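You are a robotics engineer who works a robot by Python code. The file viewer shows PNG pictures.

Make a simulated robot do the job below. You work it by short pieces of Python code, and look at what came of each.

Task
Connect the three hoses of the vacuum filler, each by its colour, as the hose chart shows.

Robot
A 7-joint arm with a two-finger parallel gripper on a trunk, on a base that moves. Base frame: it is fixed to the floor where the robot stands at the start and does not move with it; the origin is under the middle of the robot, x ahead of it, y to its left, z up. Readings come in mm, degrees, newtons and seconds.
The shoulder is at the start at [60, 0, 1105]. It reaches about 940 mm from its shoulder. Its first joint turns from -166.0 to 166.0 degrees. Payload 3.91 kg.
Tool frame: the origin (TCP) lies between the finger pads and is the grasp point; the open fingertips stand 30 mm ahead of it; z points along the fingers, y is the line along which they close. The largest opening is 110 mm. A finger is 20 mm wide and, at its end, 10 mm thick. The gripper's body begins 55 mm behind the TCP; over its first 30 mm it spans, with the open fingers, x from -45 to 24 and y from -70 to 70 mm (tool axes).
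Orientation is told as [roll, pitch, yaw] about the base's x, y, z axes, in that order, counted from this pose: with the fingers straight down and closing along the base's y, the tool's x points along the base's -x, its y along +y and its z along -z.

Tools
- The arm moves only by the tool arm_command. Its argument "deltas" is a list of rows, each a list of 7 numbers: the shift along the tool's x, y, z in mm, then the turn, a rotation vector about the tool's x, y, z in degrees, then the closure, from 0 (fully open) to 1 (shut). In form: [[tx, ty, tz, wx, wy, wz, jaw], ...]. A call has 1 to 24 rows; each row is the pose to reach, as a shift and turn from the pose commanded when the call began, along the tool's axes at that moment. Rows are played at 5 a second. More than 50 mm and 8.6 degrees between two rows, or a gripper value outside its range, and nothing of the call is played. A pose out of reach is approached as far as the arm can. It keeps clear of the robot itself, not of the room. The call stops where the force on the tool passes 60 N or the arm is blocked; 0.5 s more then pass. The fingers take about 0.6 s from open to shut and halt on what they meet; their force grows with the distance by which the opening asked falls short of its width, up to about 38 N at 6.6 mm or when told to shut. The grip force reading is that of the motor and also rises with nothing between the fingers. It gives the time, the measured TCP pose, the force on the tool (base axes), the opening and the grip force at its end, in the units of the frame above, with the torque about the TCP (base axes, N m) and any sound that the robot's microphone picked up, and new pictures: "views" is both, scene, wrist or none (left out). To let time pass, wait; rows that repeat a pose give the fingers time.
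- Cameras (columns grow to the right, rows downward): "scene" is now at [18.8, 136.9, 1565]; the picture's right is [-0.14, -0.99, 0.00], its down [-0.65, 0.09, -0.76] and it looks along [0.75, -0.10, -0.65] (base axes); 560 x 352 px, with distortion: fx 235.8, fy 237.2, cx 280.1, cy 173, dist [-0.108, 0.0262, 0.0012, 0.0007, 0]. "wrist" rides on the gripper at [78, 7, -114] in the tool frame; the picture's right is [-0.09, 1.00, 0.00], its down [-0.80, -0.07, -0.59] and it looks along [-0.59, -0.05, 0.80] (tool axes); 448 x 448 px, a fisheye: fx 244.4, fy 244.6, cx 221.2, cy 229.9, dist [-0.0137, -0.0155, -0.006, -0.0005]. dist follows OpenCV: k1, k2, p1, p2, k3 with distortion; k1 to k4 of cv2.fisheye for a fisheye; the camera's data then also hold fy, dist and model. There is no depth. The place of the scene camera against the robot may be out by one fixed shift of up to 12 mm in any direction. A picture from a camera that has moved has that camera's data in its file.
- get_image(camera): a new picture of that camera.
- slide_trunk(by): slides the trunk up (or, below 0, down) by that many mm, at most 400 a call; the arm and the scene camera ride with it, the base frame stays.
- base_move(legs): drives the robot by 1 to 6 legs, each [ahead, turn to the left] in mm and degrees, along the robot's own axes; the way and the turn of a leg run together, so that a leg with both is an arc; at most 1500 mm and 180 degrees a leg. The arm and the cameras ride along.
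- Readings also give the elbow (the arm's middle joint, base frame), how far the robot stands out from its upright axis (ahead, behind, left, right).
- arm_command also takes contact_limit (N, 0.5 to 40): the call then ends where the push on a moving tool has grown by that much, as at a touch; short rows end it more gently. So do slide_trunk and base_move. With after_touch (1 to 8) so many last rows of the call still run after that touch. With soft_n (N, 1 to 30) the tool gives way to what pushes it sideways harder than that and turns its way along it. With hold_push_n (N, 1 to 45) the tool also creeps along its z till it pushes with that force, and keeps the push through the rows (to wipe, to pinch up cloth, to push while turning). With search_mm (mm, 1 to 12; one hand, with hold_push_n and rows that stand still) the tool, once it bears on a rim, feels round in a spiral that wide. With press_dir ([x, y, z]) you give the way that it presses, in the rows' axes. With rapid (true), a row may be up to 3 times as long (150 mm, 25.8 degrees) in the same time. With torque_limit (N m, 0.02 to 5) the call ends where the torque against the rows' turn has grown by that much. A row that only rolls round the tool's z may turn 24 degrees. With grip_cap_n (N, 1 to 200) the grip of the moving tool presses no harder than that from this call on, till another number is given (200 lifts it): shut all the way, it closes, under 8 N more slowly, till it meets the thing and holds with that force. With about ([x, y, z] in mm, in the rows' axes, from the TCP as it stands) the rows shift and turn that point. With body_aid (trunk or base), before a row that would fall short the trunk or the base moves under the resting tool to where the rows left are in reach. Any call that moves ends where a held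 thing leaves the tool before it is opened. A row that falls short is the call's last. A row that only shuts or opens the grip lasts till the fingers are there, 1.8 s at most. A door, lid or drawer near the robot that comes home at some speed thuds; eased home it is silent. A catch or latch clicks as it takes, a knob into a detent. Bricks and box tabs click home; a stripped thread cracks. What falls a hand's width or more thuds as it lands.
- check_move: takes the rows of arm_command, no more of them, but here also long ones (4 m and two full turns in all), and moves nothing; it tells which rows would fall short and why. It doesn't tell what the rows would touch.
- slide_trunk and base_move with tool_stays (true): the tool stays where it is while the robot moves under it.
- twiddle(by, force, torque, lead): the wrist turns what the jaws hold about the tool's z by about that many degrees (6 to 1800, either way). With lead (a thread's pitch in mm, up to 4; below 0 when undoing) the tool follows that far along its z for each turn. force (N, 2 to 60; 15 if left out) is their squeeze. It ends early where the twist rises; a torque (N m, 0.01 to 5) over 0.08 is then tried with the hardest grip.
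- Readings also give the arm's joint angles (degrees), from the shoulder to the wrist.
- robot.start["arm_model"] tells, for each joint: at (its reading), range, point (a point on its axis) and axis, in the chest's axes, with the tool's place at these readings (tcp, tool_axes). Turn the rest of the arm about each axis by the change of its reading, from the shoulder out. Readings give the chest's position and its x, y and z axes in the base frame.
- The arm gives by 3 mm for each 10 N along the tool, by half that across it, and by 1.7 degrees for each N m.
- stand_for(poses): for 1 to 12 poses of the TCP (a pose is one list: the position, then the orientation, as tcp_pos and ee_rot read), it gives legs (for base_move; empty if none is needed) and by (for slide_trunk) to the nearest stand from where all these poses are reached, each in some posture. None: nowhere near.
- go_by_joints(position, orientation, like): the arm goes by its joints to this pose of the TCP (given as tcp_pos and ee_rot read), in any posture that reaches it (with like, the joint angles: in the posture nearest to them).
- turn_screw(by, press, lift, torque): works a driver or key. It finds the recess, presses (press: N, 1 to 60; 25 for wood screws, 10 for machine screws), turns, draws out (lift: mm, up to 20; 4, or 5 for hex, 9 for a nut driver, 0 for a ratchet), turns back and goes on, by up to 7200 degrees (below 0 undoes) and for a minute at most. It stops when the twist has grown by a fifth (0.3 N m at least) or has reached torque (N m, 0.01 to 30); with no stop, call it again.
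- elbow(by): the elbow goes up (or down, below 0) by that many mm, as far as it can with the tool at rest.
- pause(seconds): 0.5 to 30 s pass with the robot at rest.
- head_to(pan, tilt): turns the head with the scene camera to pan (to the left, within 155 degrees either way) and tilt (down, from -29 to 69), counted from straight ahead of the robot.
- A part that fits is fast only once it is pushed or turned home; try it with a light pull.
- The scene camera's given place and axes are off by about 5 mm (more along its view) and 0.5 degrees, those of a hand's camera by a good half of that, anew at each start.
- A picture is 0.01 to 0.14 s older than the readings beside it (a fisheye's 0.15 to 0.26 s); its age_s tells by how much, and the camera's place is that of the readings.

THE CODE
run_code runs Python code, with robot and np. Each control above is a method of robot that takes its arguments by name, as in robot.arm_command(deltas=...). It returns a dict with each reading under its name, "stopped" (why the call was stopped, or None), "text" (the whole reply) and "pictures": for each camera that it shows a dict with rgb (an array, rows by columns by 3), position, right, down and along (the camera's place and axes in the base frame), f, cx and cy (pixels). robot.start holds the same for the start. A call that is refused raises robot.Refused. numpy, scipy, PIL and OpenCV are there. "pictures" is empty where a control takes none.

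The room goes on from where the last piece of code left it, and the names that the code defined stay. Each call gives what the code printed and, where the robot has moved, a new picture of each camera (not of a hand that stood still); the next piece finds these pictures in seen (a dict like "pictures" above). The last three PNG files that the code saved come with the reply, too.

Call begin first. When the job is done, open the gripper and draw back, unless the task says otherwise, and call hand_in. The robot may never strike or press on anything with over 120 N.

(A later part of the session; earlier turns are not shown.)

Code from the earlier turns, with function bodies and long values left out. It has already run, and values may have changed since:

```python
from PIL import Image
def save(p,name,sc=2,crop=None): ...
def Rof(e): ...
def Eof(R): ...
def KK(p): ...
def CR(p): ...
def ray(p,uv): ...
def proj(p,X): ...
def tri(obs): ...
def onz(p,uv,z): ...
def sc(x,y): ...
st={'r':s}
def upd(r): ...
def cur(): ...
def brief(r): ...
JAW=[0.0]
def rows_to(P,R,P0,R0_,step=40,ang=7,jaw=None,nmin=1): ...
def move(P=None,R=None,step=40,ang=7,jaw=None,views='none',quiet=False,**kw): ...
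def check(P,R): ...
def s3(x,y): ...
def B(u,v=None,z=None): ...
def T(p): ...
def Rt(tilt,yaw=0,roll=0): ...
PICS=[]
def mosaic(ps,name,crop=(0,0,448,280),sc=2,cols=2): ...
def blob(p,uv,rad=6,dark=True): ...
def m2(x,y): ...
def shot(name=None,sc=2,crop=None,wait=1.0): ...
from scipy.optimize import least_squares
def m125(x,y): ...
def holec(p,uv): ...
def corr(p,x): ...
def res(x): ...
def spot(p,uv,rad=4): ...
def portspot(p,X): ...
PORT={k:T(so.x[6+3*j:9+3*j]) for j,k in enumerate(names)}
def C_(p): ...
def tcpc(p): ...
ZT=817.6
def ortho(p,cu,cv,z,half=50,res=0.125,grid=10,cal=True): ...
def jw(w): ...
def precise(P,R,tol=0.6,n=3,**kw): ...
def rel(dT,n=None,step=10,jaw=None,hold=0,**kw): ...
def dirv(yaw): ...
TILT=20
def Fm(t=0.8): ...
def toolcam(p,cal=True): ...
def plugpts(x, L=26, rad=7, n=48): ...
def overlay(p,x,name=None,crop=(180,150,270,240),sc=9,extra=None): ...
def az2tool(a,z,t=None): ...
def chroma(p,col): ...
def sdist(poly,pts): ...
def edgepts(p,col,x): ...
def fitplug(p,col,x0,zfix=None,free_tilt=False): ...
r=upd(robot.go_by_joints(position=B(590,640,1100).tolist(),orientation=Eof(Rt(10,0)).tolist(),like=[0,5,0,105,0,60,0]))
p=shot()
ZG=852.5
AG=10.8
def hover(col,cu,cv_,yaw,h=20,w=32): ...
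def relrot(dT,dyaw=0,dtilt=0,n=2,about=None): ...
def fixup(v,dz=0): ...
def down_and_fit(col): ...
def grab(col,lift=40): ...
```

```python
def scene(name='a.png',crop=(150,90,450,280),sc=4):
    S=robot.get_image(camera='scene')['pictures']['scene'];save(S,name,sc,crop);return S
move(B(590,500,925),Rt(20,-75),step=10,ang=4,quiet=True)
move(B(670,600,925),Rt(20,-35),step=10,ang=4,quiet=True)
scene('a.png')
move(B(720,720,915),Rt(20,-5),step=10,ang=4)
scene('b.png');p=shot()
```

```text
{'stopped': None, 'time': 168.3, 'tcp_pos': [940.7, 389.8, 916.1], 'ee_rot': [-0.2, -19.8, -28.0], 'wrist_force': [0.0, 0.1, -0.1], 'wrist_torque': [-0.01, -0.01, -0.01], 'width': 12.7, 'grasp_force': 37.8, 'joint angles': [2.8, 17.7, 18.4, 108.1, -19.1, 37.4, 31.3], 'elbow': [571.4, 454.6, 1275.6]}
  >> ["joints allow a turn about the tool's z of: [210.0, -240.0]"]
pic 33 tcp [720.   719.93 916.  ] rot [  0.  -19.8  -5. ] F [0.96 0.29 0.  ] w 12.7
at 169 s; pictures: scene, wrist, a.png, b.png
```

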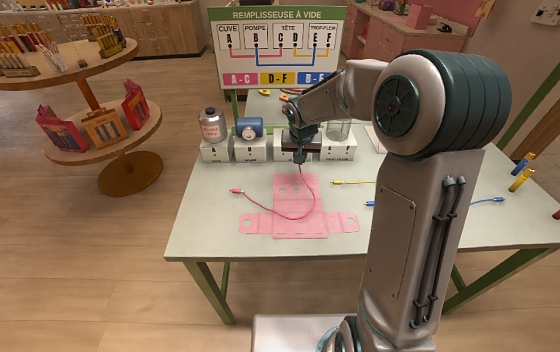

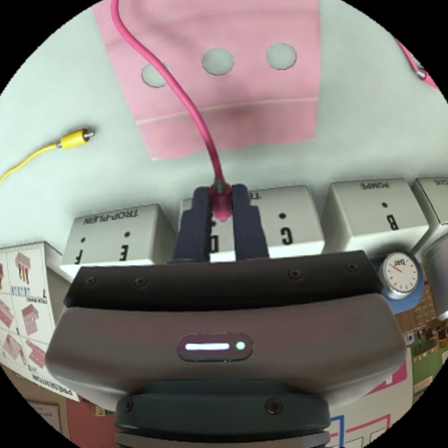

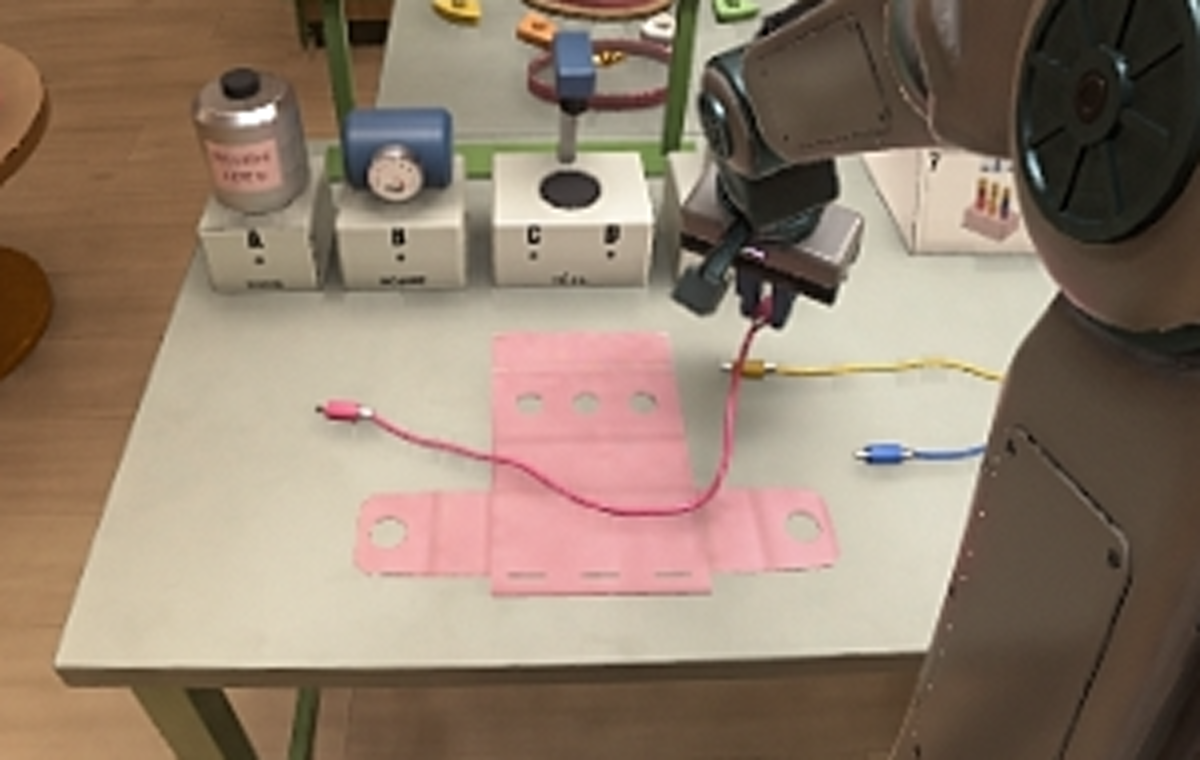

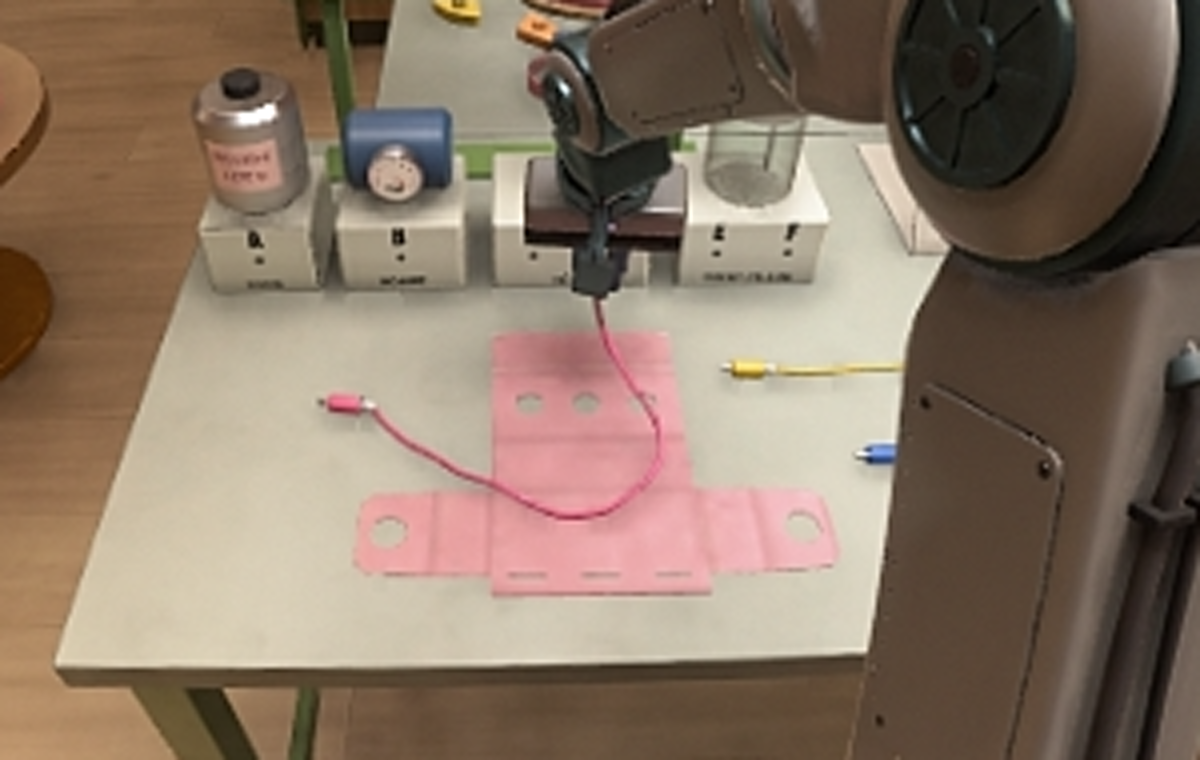

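```python
def pnp(p,keys,verbose=True):
    q=C_(p);obs=[]
    for k in keys:
        X=B(PORT[k]);pr=proj(q,X)
        if not(15<pr[0]<433 and 15<pr[1]<258): continue
        if k[0]=='h':
            try: c=holec(q,pr)
            except Exception: c=None
            if c is None or np.linalg.norm(c-pr)>3.5: continue
        else:
            c,sz,e=portspot(q,X)
            if e>7 or np.linalg.norm(c-pr)>4: continue
        obs.append((k,X,c))
    def f(x):
        qq=corr(q,x);return np.r_[np.concatenate([(proj(qq,X)-c)/.25 for k,X,c in obs]),x[:3]/1.0,x[3:]/.2]
    so_=least_squares(f,np.zeros(6),loss='soft_l1',f_scale=2);qq=corr(q,so_.x)
    if verbose: print('pnp',[(k,np.round(proj(qq,X)-c,1).tolist()) for k,X,c in obs],so_.x)
    tc=toolcam(p);Rtool=CR(qq)@CR(tc).T;Ptool=qq['position']-Rtool@tc['position']
    return Ptool,Rtool,qq
def aim(port,col,keys=None,name='a.png',refit=True):
    p=shot();P,R,qq=pnp(p,keys or 'ABCDEF')
    x=st['x']
    if refit: x,E,v=fitplug(p,col,st['x'],zfix=st.get('zin',-27.7))
    c,a,ring=plugpts(x);tip=T(P+R@(c+23*a));ax=T(R@a)
    print('tip',tip,'err(port-tip)',PORT[port]-tip,'axis deg',np.degrees(ax[1:]))
    ph=np.linspace(0,2*np.pi,32);hole=B(PORT[port]+3.25*np.c_[0*ph,np.cos(ph),np.sin(ph)])
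    overlay(p,x,name,crop=(185,170,260,245),sc=10,extra=[(hole-P)@R])
    return PORT[port]-tip,np.degrees(ax[1:])
st['zin']=-27.7
precise(B(754,767.5,884.8),Rt(20,0),tol=1.2,n=2,step=10)
e,ang=aim('C','p')
```

```text
pic 34 tcp [755.25 767.33 884.  ] rot [ -0.2 -20.    0. ] F [0.05 0.13 0.5 ] w 12.7
pnp [('C', [0.0, 0.0])] [ 0.34  0.07 -0.   -0.01  0.05  0.  ]
fit a,y,yaw,z,dr [  8.61  -0.32  -0.61 -28.    -0.42] rms 0.31
tip [785.95 767.47 857.45] err(port-tip) [11.92 -0.16 -0.33] axis deg [-0.61  0.24]
at 178 s; pictures: scene, wrist, a.png
```

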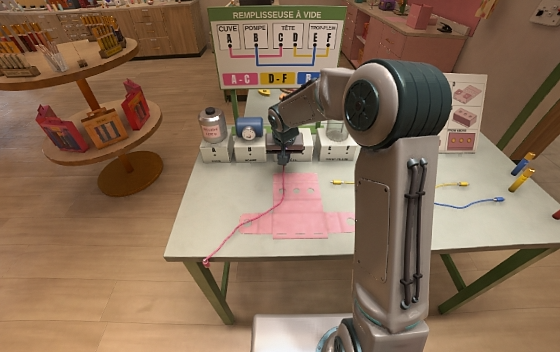

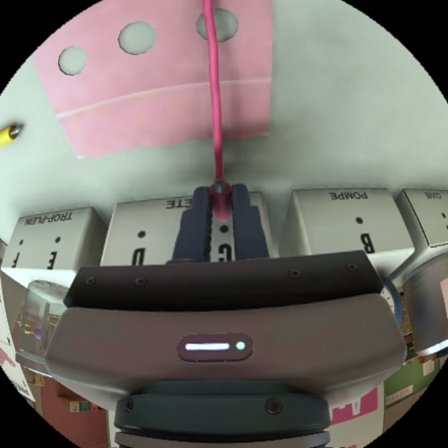

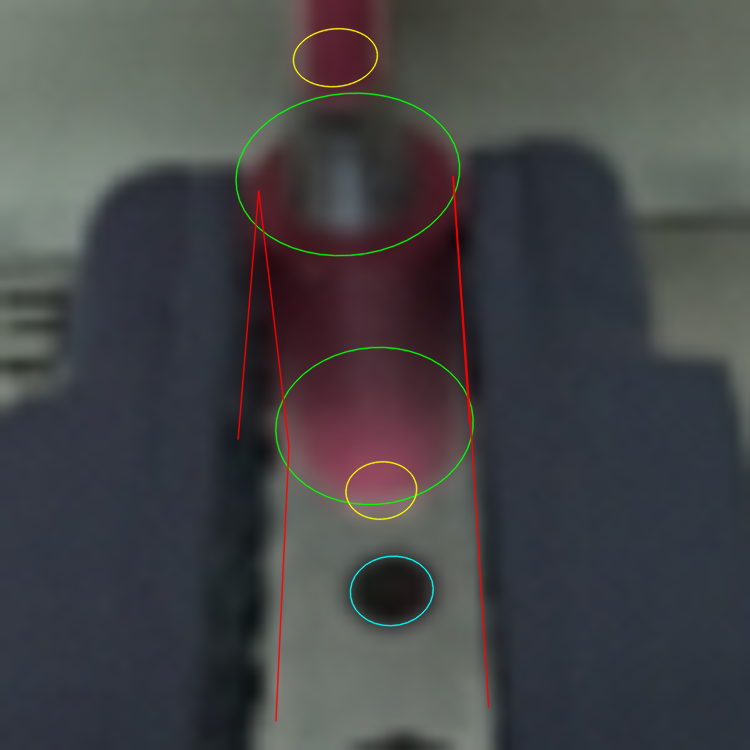

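```python
S=scene('a.png',crop=(150,150,350,290),sc=6)
print(T(onz(S,(206,262),ZT+7)),T(onz(S,(163.5,257),ZT)),T(onz(S,(240,257),ZT)))
p=PICS[-1]
for k in 'ABDEF':
    q=C_(p);X=B(PORT[k]);pr=proj(q,X)
    try: print(k,pr,portspot(q,X))
    except Exception as ex: print(k,pr,ex)
```

```text
[430.49 967.84 824.6 ] [ 446.55 1085.23  817.6 ] [447.04 884.77 817.6 ]
A [442.69 215.59] (array([443.23, 214.83]), array([1.34, 1.7 ]), np.float64(14.329438545051083))
B [358.6  220.42] (array([358.85, 220.08]), array([3.18, 2.94]), np.float64(10.673718454705716))
D [142.13 234.17] (array([141.22, 233.93]), array([3.63, 3.26]), np.float64(8.41233523480557))
E [ 58.33 239.54] (array([ 57.51, 239.3 ]), array([2.17, 2.49]), np.float64(15.147735496440683))
F [ 21.68 241.87] (array([ 20.84, 241.76]), array([1.35, 1.94]), np.float64(14.008409599118515))
at 180 s; pictures: a.png
```

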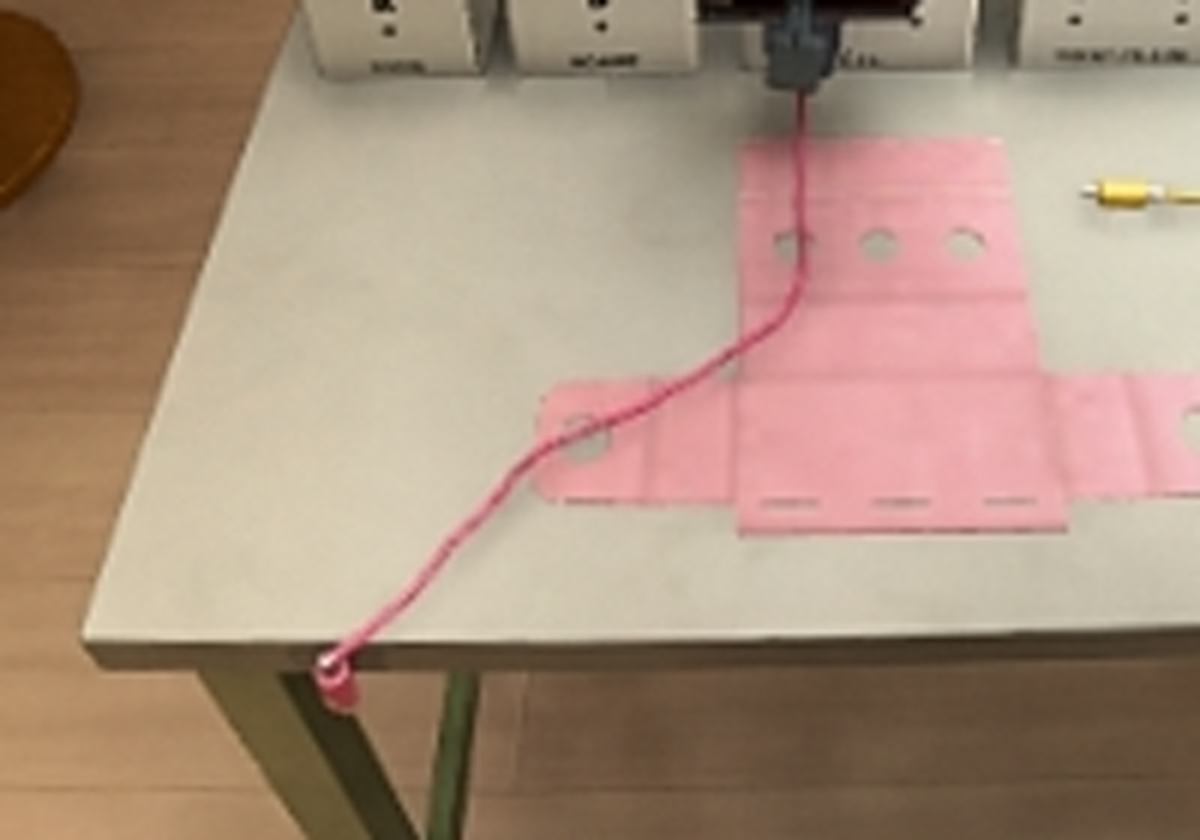

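```python
import inspect
def pnp(p,keys,verbose=True):
    q=C_(p);obs=[]
    for k in keys:
        X=B(PORT[k]);pr=proj(q,X)
        if not(15<pr[0]<433 and 15<pr[1]<258): continue
        c,sz,e=portspot(q,X)
        if e>17 or np.linalg.norm(c-pr)>3.5 or sz.max()>5.5 or sz.min()<1: continue
        obs.append((k,X,c))
    def f(x):
        qq=corr(q,x);return np.r_[np.concatenate([np.zeros(0)]+[(proj(qq,X)-c)/.25 for k,X,c in obs]),x[:3]/1.0,x[3:]/.2]
    so_=least_squares(f,np.zeros(6),loss='soft_l1',f_scale=2);qq=corr(q,so_.x)
    if verbose: print('pnp',[(k,np.round(proj(qq,X)-c,1).tolist()) for k,X,c in obs],so_.x)
    tc=toolcam(p);Rtool=CR(qq)@CR(tc).T;Ptool=qq['position']-Rtool@tc['position']
    return Ptool,Rtool,qq
e,ang=aim('C','p',refit=False)
r=rel([e[0]-3,e[1],e[2]],step=1.5,contact_limit=4);brief(r)
e,ang=aim('C','p',keys='ABDEF',refit=False,name='b.png')
```

```text
pic 35 tcp [755.25 767.33 884.  ] rot [ -0.2 -20.    0. ] F [-0.85 -0.03 -0.6 ] w 12.7
pnp [('B', [-0.1, 0.1]), ('C', [0.1, -0.1]), ('D', [0.0, 0.0]), ('E', [-0.1, 0.1]), ('F', [0.1, -0.0])] [ 0.42  0.12  0.97 -0.02  0.01  0.  ]
tip [787.04 767.68 856.79] err(port-tip) [10.83 -0.37  0.32] axis deg [-0.19  0.25]
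{'stopped': None, 'time': 182.6, 'tcp_pos': [997.0, 417.3, 883.2], 'ee_rot': [-0.2, -20.0, -22.5], 'wrist_force': [1.0, 0.7, -0.3], 'wrist_torque': [0.01, -0.02, 0.0], 'width': 12.7, 'grasp_force': 37.8, 'joint angles': [-2.6, 26.7, 17.9, 100.6, -23.1, 36.5, 32.6], 'elbow': [623.8, 452.1, 1251.5]}
  >> ["joints allow a turn about the tool's z of: [200.0, -230.0]"]
pic 36 tcp [761.38 767.16 883.5 ] rot [ -0.2 -20.    0. ] F [ 0.34 -0.29 -0.9 ] w 12.7
pnp [('B', [-0.0, -0.1]), ('D', [-0.0, 0.1]), ('E', [-0.0, 0.1]), ('F', [0.1, -0.3])] [-0.41  0.33  0.6  -0.03  0.04  0.08]
tip [793.78 766.98 855.64] err(port-tip) [4.1  0.33 1.48] axis deg [-0.19  0.13]
at 184 s; pictures: scene, wrist, a.png, b.png
```

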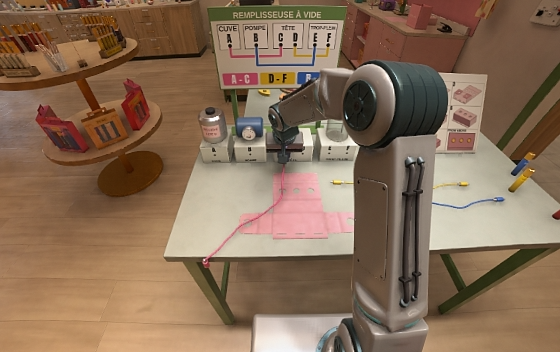

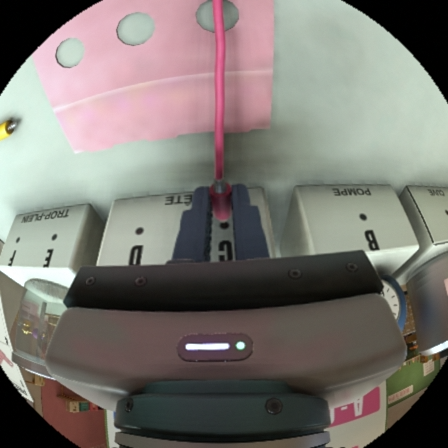

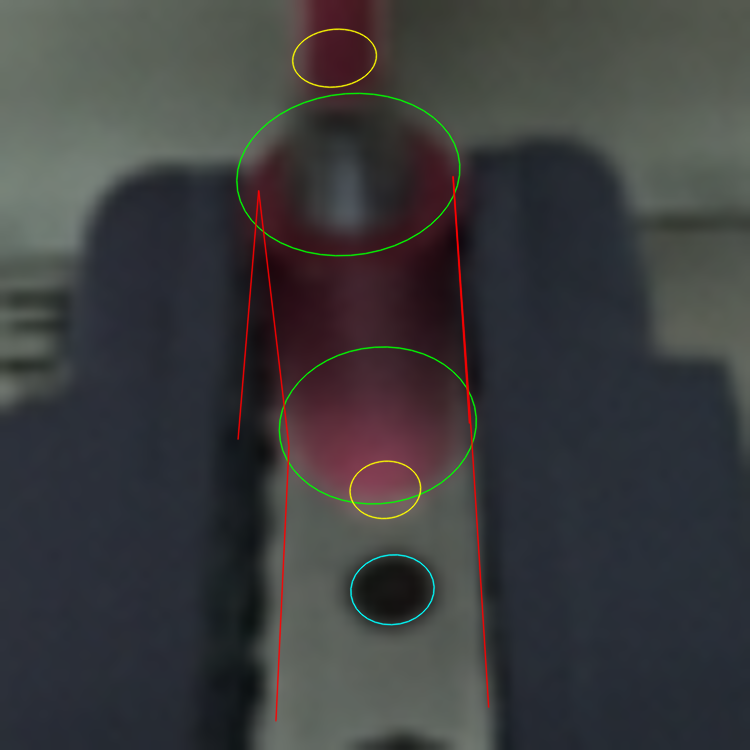

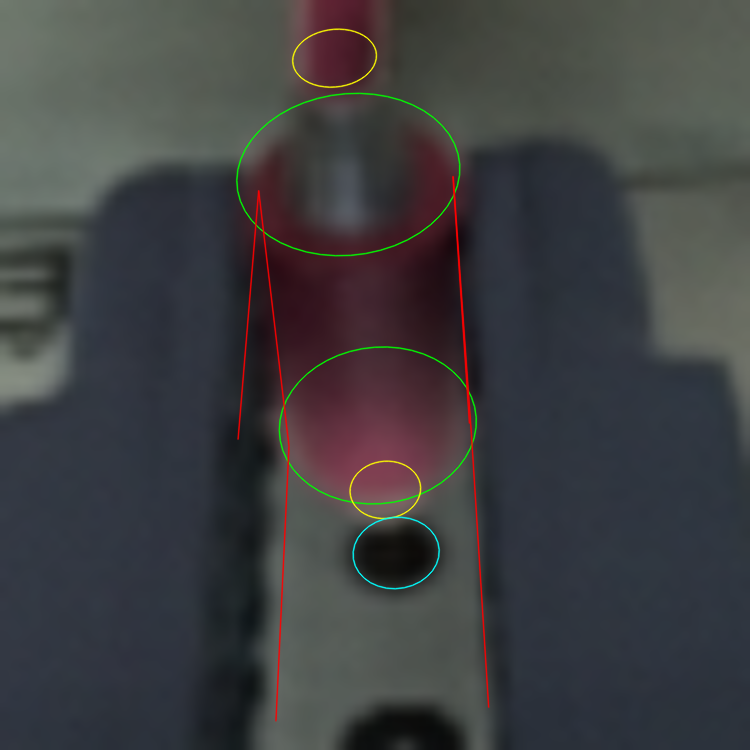

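```python
def tipnow(port,keys=None):
    p=robot.get_image(camera='wrist')['pictures']['wrist'];p['tcp'],p['R']=cur();p['width']=st['r']['width']
    P,R,qq=pnp(p,keys or [k for k in 'ABCDEF' if k!=port],verbose=False)
    c,a,ring=plugpts(st['x']);st['lastp']=p;st['PR']=(P,R);return T(P+R@(c+23*a))-PORT[port]
def extra(r):
    return [l for l in r['text'].split('\n') if not any(l.startswith(k) for k in ['time','tcp_pos','ee_rot','wrist_','width','grasp_force','joint','elbow','trunk travel','robot x','stands out','chest','head pan','mean force'])]
def stepin(port,d):
    r=rel(d,n=2);ex=extra(r);r2=upd(robot.pause(seconds=.6));ex+=extra(r2)
    f=T(r2['wrist_force']);t=tipnow(port);print('tip-port',t,'F',f,'M',T(r2['wrist_torque']),'w',r2['width'],ex);return t,f,ex
t,f,ex=stepin('C',[1,.3,1.5])
for i in range(6):
    t,f,ex=stepin('C',[1.5,0,0])
    if f[0]<-5: break
overlay(st['lastp'],st['x'],'a.png',crop=(185,170,260,245),sc=10);
```

```text
tip-port [-3.14 -0.31 -0.47] F [-0.85 -0.03 -1.1 ] M [-0.04  0.03 -0.02] w 12.7 []
tip-port [-2.16 -0.15  0.38] F [-0.02  0.32  0.1 ] M [ 0.01 -0.03  0.02] w 12.7 []
tip-port [-1.01 -0.13  0.07] F [-0.31  1.28 -0.2 ] M [-0.02 -0.01 -0.02] w 12.7 []
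tip-port [ 1.16 -0.07  0.37] F [0.72 0.08 0.4 ] M [ 0.01  0.01 -0.01] w 12.7 []
tip-port [2.1  0.   0.65] F [-0.22  0.02  0.3 ] M [-0.01 -0.02  0.02] w 12.7 []
tip-port [3.95 0.01 0.69] F [-0.25  0.33 -1.  ] M [-0.01  0.01 -0.03] w 12.7 []
tip-port [5.39 0.06 0.61] F [ 0.09  0.04 -0.6 ] M [-0.01  0.02  0.  ] w 12.7 []
at 192 s; pictures: scene, wrist, a.png
```

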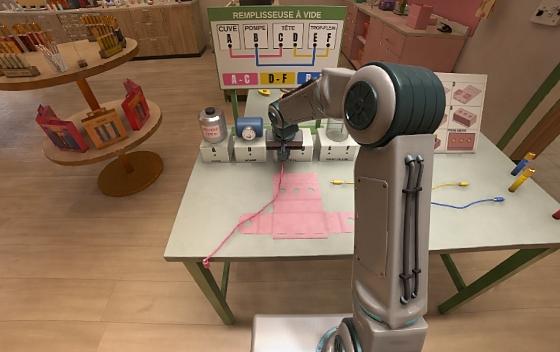

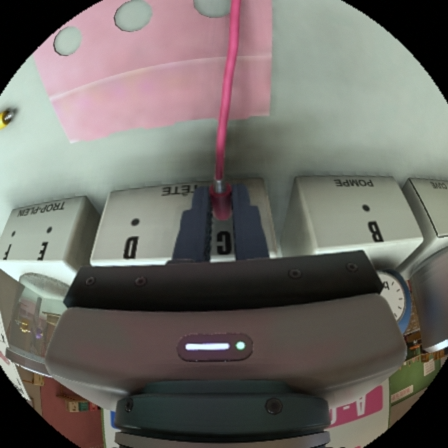

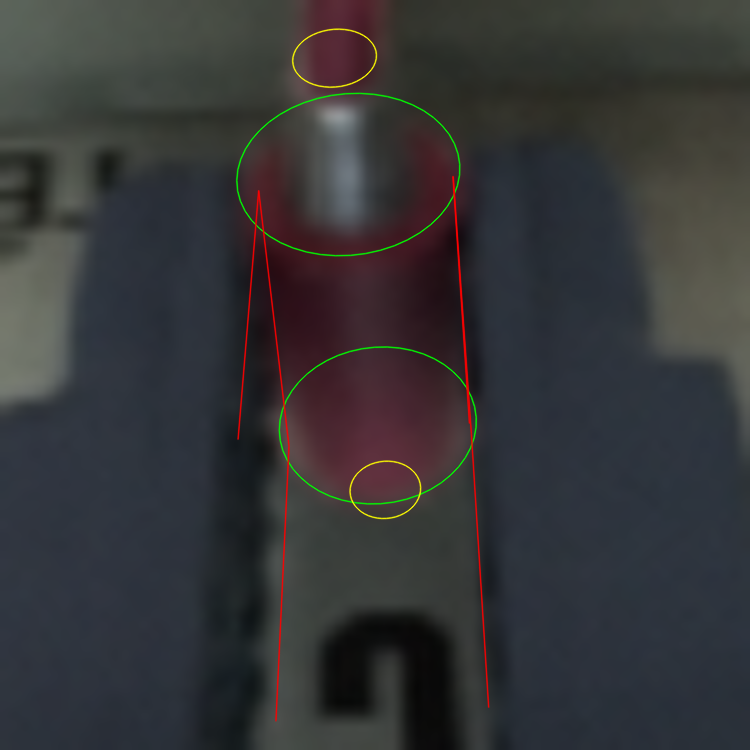

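```python
for i in range(12):
    t,f,ex=stepin('C',[1.0,0,0])
    if f[0]<-16 or ex: break
overlay(st['lastp'],st['x'],'a.png',crop=(185,170,260,245),sc=10);
```

```text
tip-port [6.78 0.16 0.88] F [-0.5 -0.1 -0.7] M [-0.02 -0.01 -0.04] w 12.7 []
tip-port [7.85 0.04 0.9 ] F [-0.06  0.41  1.4 ] M [-0.01 -0.    0.11] w 12.7 ['heard: snap']
at 195 s; pictures: scene, wrist, a.png
```

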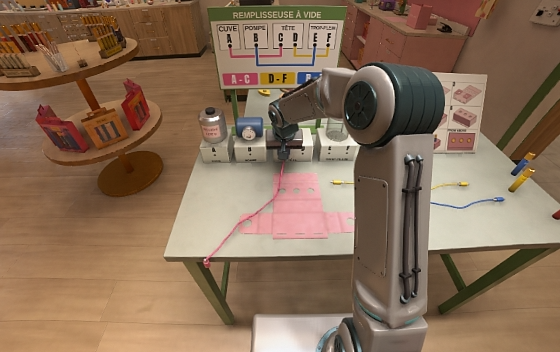

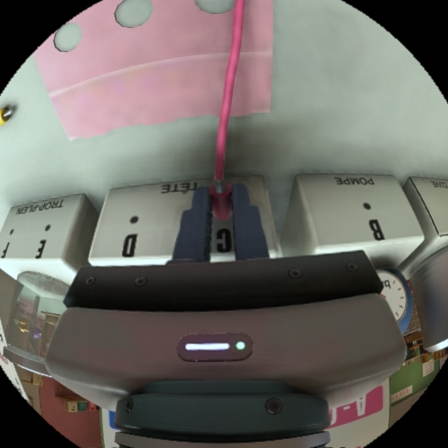

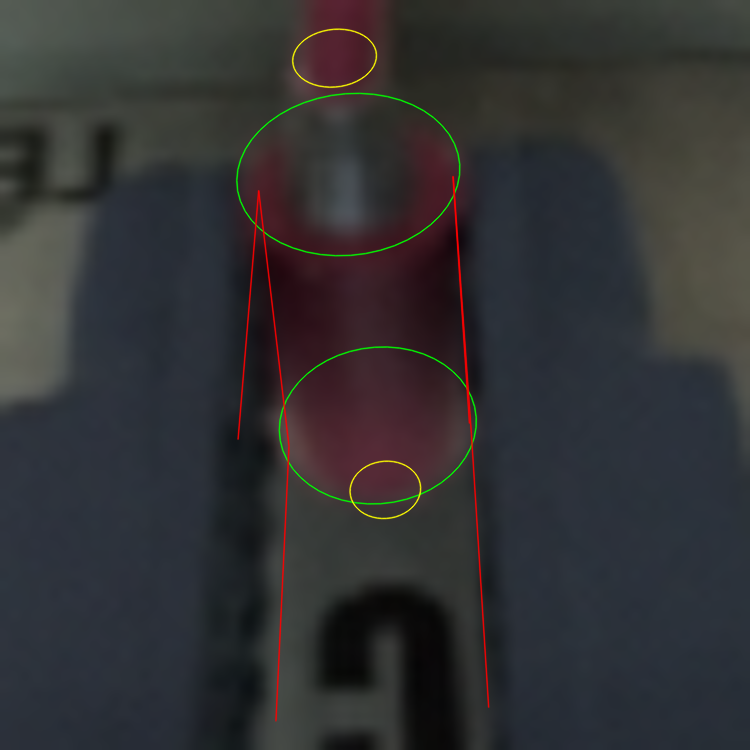

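```python
tot=0
for i in range(8):
    t,f,ex=stepin('C',[0.6,0,0]);tot+=.6
    if f[0]<-6: break
print('pull')
for i in range(12):
    t,f,ex=stepin('C',[-0.6,0,0]);tot-=.6
    if f[0]>3 or t[0]<6.3: break
print(tot)
```

```text
tip-port [7.77 0.03 0.95] F [-0.11 -0.26  3.  ] M [-0.01  0.04  0.13] w 12.7 []
tip-port [7.86 0.03 0.94] F [-2.54 -0.4   0.3 ] M [0.04 0.01 0.12] w 12.7 []
tip-port [7.79 0.01 0.9 ] F [-2.37 -0.55  1.2 ] M [0.01 0.08 0.14] w 12.7 []
tip-port [ 7.85 -0.07  0.93] F [-5.   -0.99  0.8 ] M [-0.01  0.05  0.06] w 12.7 []
tip-port [ 7.87 -0.07  0.9 ] F [-8.68 -1.    0.7 ] M [0.03 0.07 0.12] w 12.7 []
pull
tip-port [ 7.86 -0.05  0.92] F [-5.44 -0.2   0.3 ] M [-0.    0.01  0.11] w 12.7 []
tip-port [ 7.88 -0.05  0.92] F [-4.41 -0.85  0.3 ] M [-0.    0.09  0.11] w 12.7 []
tip-port [ 7.86 -0.07  0.94] F [-2.95 -0.46  0.2 ] M [-0.03  0.06  0.08] w 12.7 []
tip-port [ 7.86 -0.08  0.94] F [-2.57 -0.85  1.3 ] M [0.03 0.04 0.1 ] w 12.7 []
tip-port [ 7.86 -0.06  0.92] F [-0.34  0.29  0.3 ] M [0.01 0.05 0.06] w 12.7 []
tip-port [ 7.89 -0.05  0.92] F [ 2.7  -0.51  0.4 ] M [0.03 0.05 0.12] w 12.7 []
tip-port [ 7.87 -0.06  0.93] F [ 3.26  0.49 -0.6 ] M [0.   0.02 0.1 ] w 12.7 []
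-1.2000000000000002
at 209 s; pictures: scene, wrist
```

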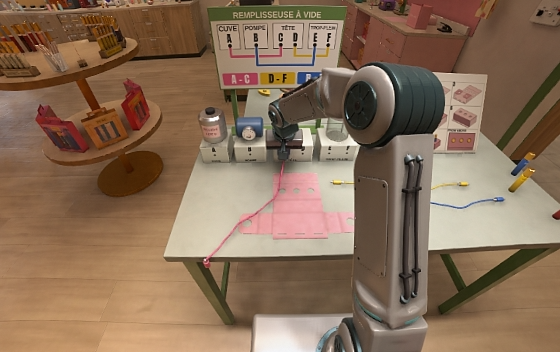

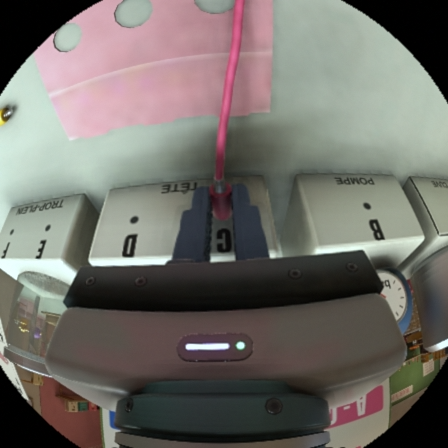

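```python
def release(w=28):
    r=rel([0,0,0],jaw=jw(w),hold=3);print(extra(r),r['width'])
    r=rel([-4,0,8],step=3,contact_limit=5);print(extra(r))
    r=rel([-25,0,50],step=10);print(extra(r))
stepin('C',[1.1,0,0]);release()
p=shot('a.png',4,(130,100,320,270))
move(B(620,860,1000),Rt(10,20),quiet=True)
move(B(540,930,980),Rt(0,0));p=shot('b.png',3,(0,0,448,270))
```

```text
tip-port [ 7.89 -0.07  0.93] F [ 2.48 -0.49 -0.5 ] M [-0.01  0.07  0.08] w 12.7 []
[] 27.7
[]
[]
pic 37 tcp [744.   768.08 943.5 ] rot [ -0.3 -20.1   0.1] F [0.37 0.15 0.3 ] w 27.7
{'stopped': None, 'time': 217.7, 'tcp_pos': [853.1, 652.6, 981.2], 'ee_rot': [-0.1, 0.2, -22.4], 'wrist_force': [-0.6, -0.4, 0.6], 'wrist_torque': [-0.01, 0.0, 0.0], 'width': 27.7, 'grasp_force': 0.1, 'joint angles': [-13.6, 12.6, 33.7, 102.9, -7.5, 67.0, 48.2], 'elbow': [547.6, 512.3, 1289.2]}
  >> ["joints allow a turn about the tool's z of: [130.0, -270.0]"]
pic 38 tcp [538.87 929.36 981.2 ] rot [0.  0.3 0.2] F [ 0.17 -0.15  0.2 ] w 27.7
at 219 s; pictures: scene, wrist, a.png, b.png
```

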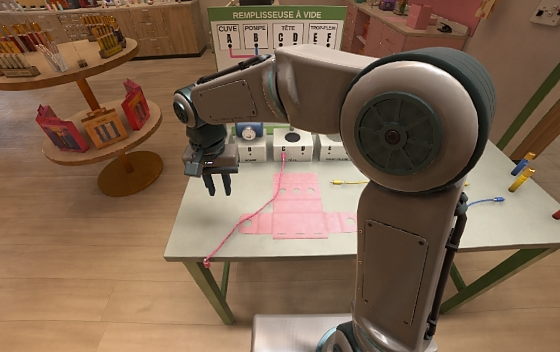

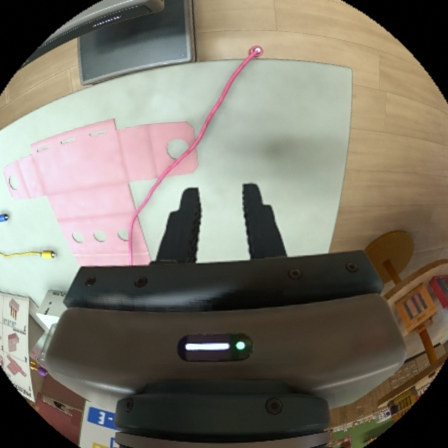

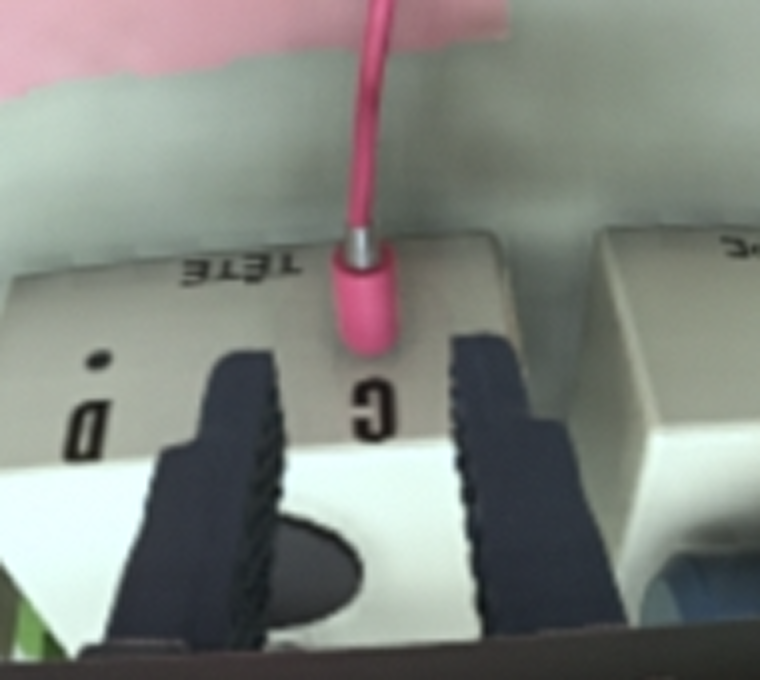

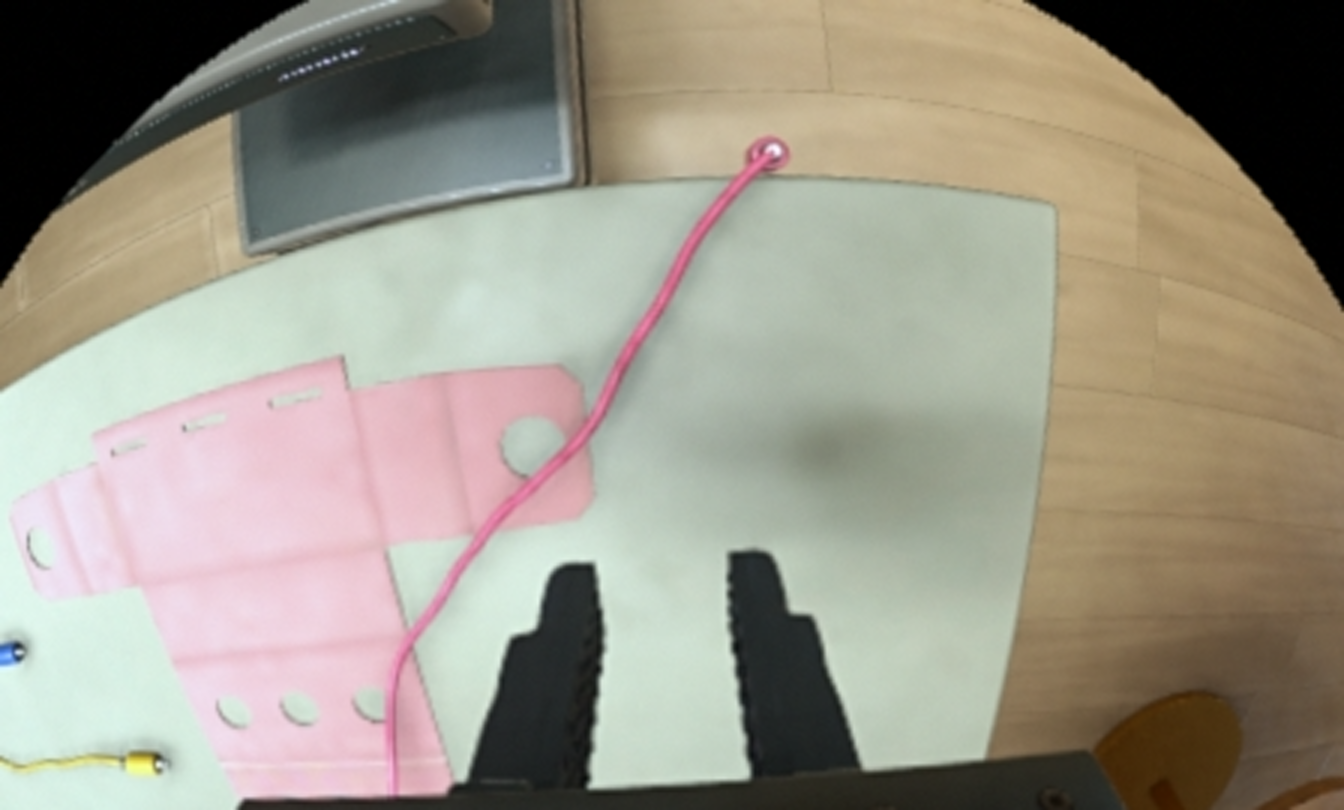

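```python
pA=PICS[-1]
check(B(475,938,855),Rt(5,148))
move(B(490,930,930),Rt(5,90),quiet=True);pB=shot()
Image.fromarray(np.hstack([ortho(p,480,940,ZT+2.5,half=80,res=.2,grid=20) for p in (pA,pB)])).save('a.png')
brief(st['r'])
```

```text
every row is in reach
pic 39 tcp [490.11 931.57 929.9 ] rot [ 0.  -4.9 89.7] F [-0.04  0.63 -0.4 ] w 27.7
{'stopped': None, 'time': 222.7, 'tcp_pos': [809.3, 673.1, 929.9], 'ee_rot': [0.0, -4.9, 67.2], 'wrist_force': [0.2, 0.6, -0.4], 'wrist_torque': [0.02, -0.01, -0.01], 'width': 27.7, 'grasp_force': 0.1, 'joint angles': [-0.9, 10.5, 49.3, 116.8, -5.9, 52.8, -38.3], 'elbow': [531.2, 501.4, 1294.4]}
  >> ['mean force: [0.13, -0.04, 0.08]']
at 223 s; pictures: scene, wrist, a.png
```

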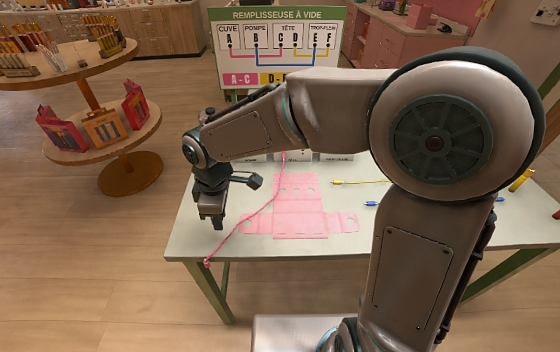

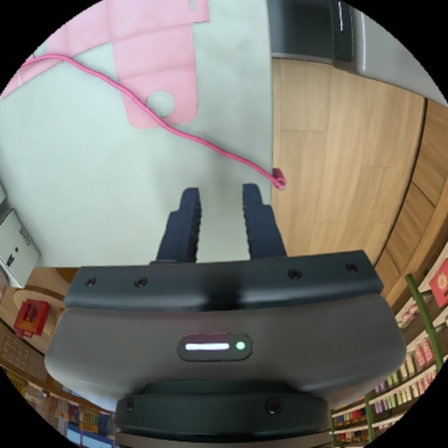

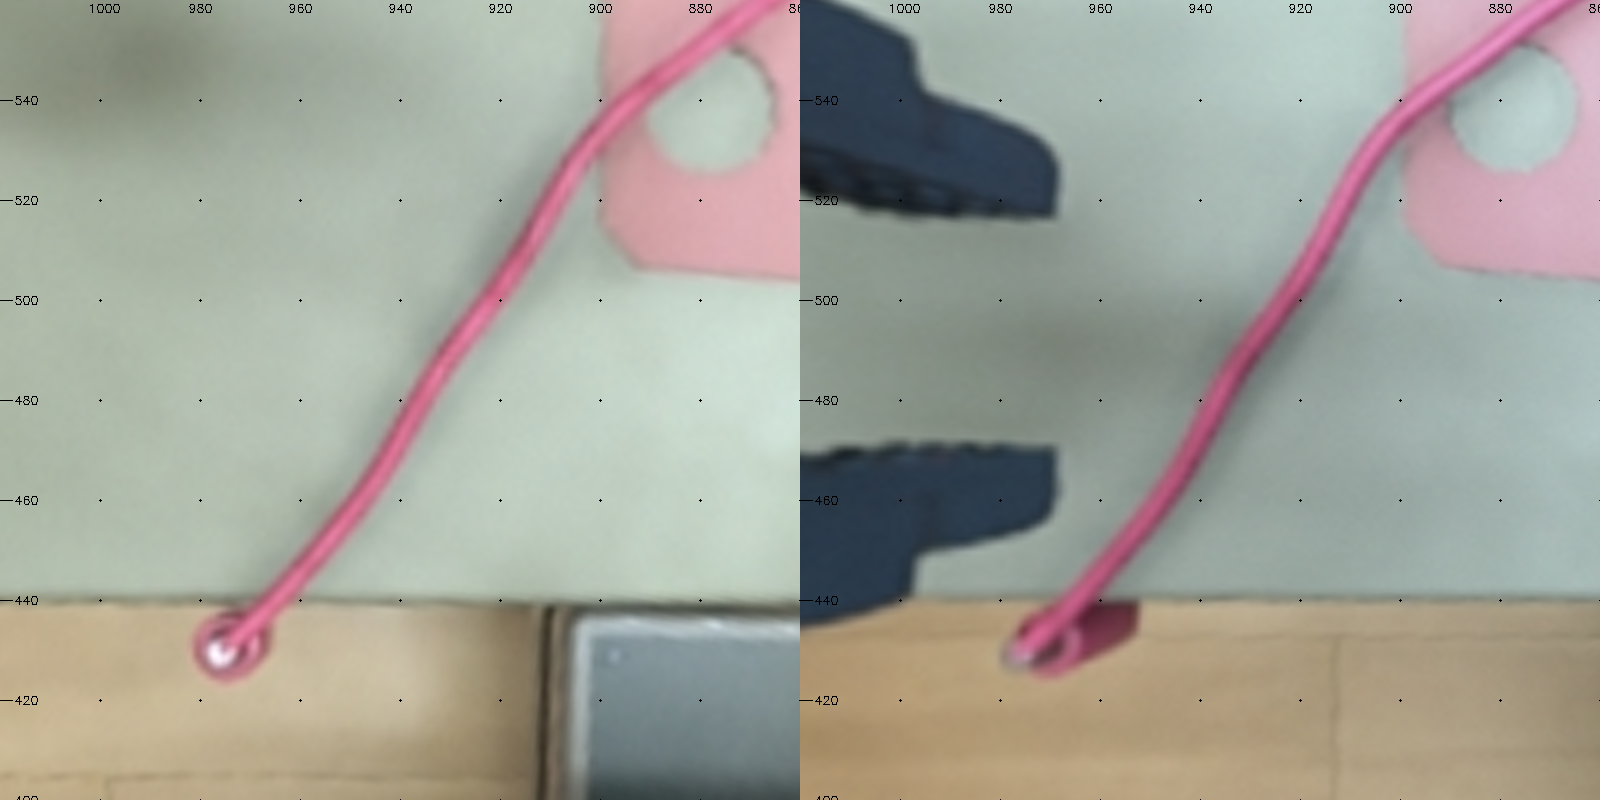

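```python
move(B(462,948,890),Rt(0,144.5),jaw=jw(22),quiet=True)
precise(B(462,948,858),Rt(0,144.5),tol=1.2,n=1,step=10);p=shot()
im1=ortho(p,462,948,ZT+2.5,half=50,res=.125,grid=10)
print(T(tcpc(p)[0]))
Image.fromarray(im1).save('a.png');brief(st['r'])
```

```text
pic 40 tcp [460.78 949.08 857.8 ] rot [ -0.3   0.  144.1] F [-0.06  0.41  0.4 ] w 21.8
[461.19 948.31 858.57]
{'stopped': None, 'time': 228.1, 'tcp_pos': [788.9, 700.5, 857.8], 'ee_rot': [-0.3, 0.0, 121.6], 'wrist_force': [0.1, 0.4, 0.4], 'wrist_torque': [0.03, -0.01, 0.06], 'width': 21.8, 'grasp_force': 0.2, 'joint angles': [-4.9, 22.2, 55.4, 121.2, -24.5, 48.3, -70.5], 'elbow': [599.4, 487.3, 1270.0]}
  >> ['mean force: [0.2, 0.25, 0.08]']
at 228 s; pictures: scene, wrist, a.png
```

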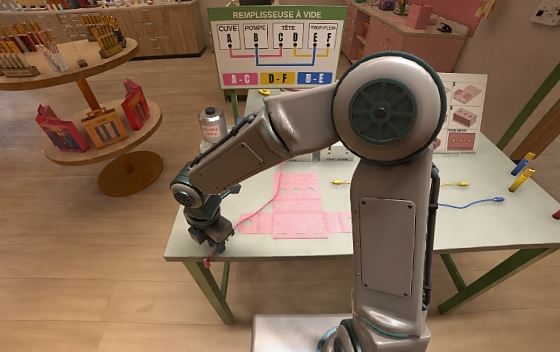

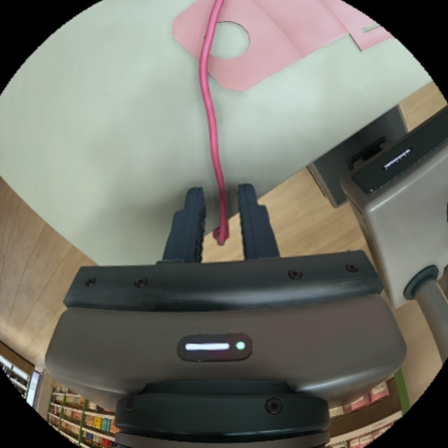

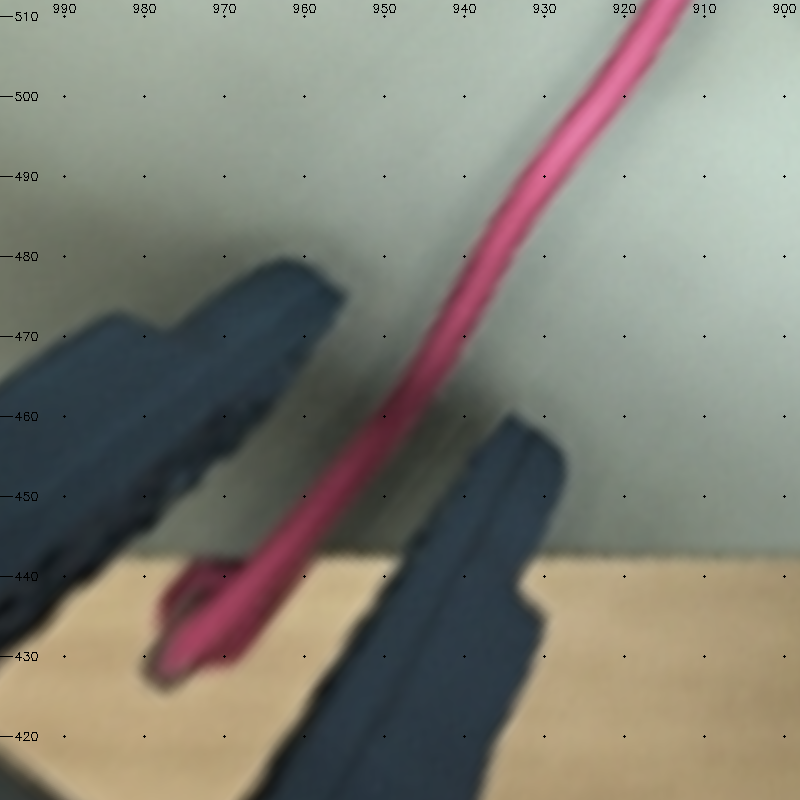

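```python
r=rel([0,0,-12],n=20,contact_limit=3);print(r['stopped'],T(cur()[0]),Fm())
r=rel([0,0,0.3],jaw=jw(8),hold=2);print(r['width'],r['grasp_force'])
r=rel([0,0,0],jaw=jw(2),hold=4);print(r['width'],r['grasp_force'],Fm())
r=rel([0,0,25],step=4);print(r['width'],r['grasp_force'],Fm())
p=shot('a.png',4,(130,100,320,270));scene('b.png',crop=(150,170,300,290),sc=6)
```

```text
stopped in row 16: the force on the tool changed by as much as was asked; the commanded pose now lies on the row's line, as far along as the tool got [461.68 948.47 849.8 ] [0.11 0.26 0.  ]
7.6 0.2
3.6 38.5 [-0.02 -0.22 -0.1 ]
3.6 38.0 [ 0.43 -0.25 -0.8 ]
pic 41 tcp [460.91 949.02 875.2 ] rot [  0.    0.  144.1] F [-0.75  0.23  0.3 ] w 3.6
at 240 s; pictures: scene, wrist, a.png, b.png
```

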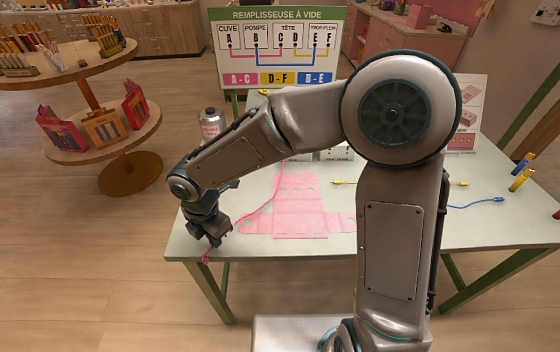

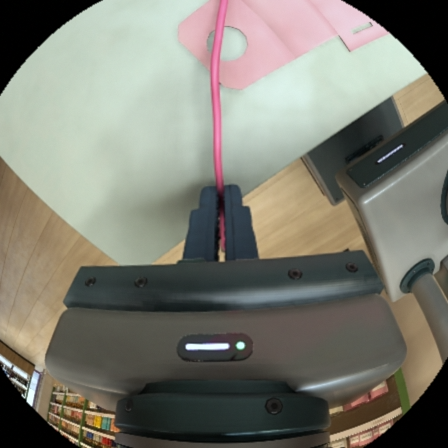

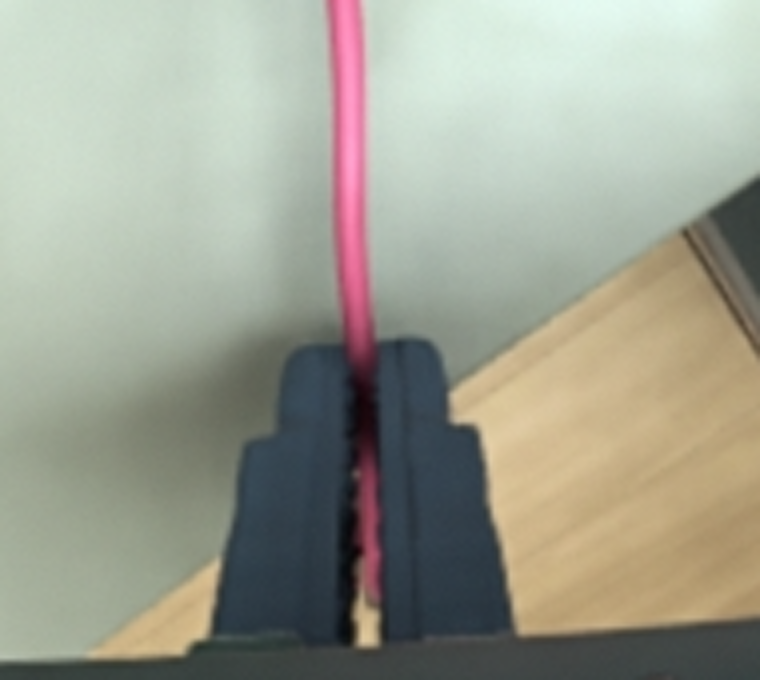

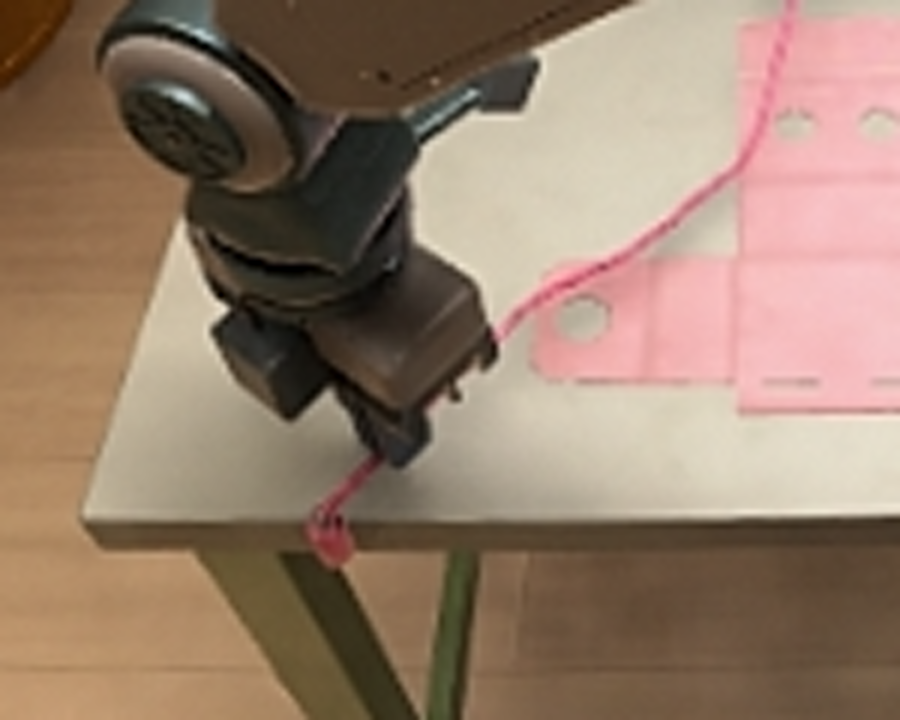

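```python
r=rel([0,0,45],step=5,grip_cap_n=14);print(r['width'],r['grasp_force'])
scene('a.png',crop=(150,150,300,290),sc=5)
move(B(510,985,920),Rt(0,128),step=5,ang=2,quiet=True)
move(B(564,1000,915),Rt(0,112),step=5,ang=2)
robot.pause(seconds=2)
p=shot();scene('b.png',crop=(150,130,300,270),sc=6)
```

```text
4.2 15.3
{'stopped': None, 'time': 249.6, 'tcp_pos': [905.4, 707.9, 913.7], 'ee_rot': [-0.3, -0.3, 89.6], 'wrist_force': [-0.2, -0.3, -0.5], 'wrist_torque': [0.02, -0.03, 0.01], 'width': 4.2, 'grasp_force': 15.5, 'joint angles': [-13.9, 29.8, 44.9, 95.9, -23.1, 63.6, -48.1], 'elbow': [648.0, 499.6, 1243.2]}
  >> ["joints allow a turn about the tool's z of: [240.0, -150.0]"]
pic 42 tcp [ 565.39 1000.42  913.5 ] rot [ -0.3  -0.2 112.1] F [-0.04  0.09  0.  ] w 4.2
at 253 s; pictures: scene, wrist, a.png, b.png
```

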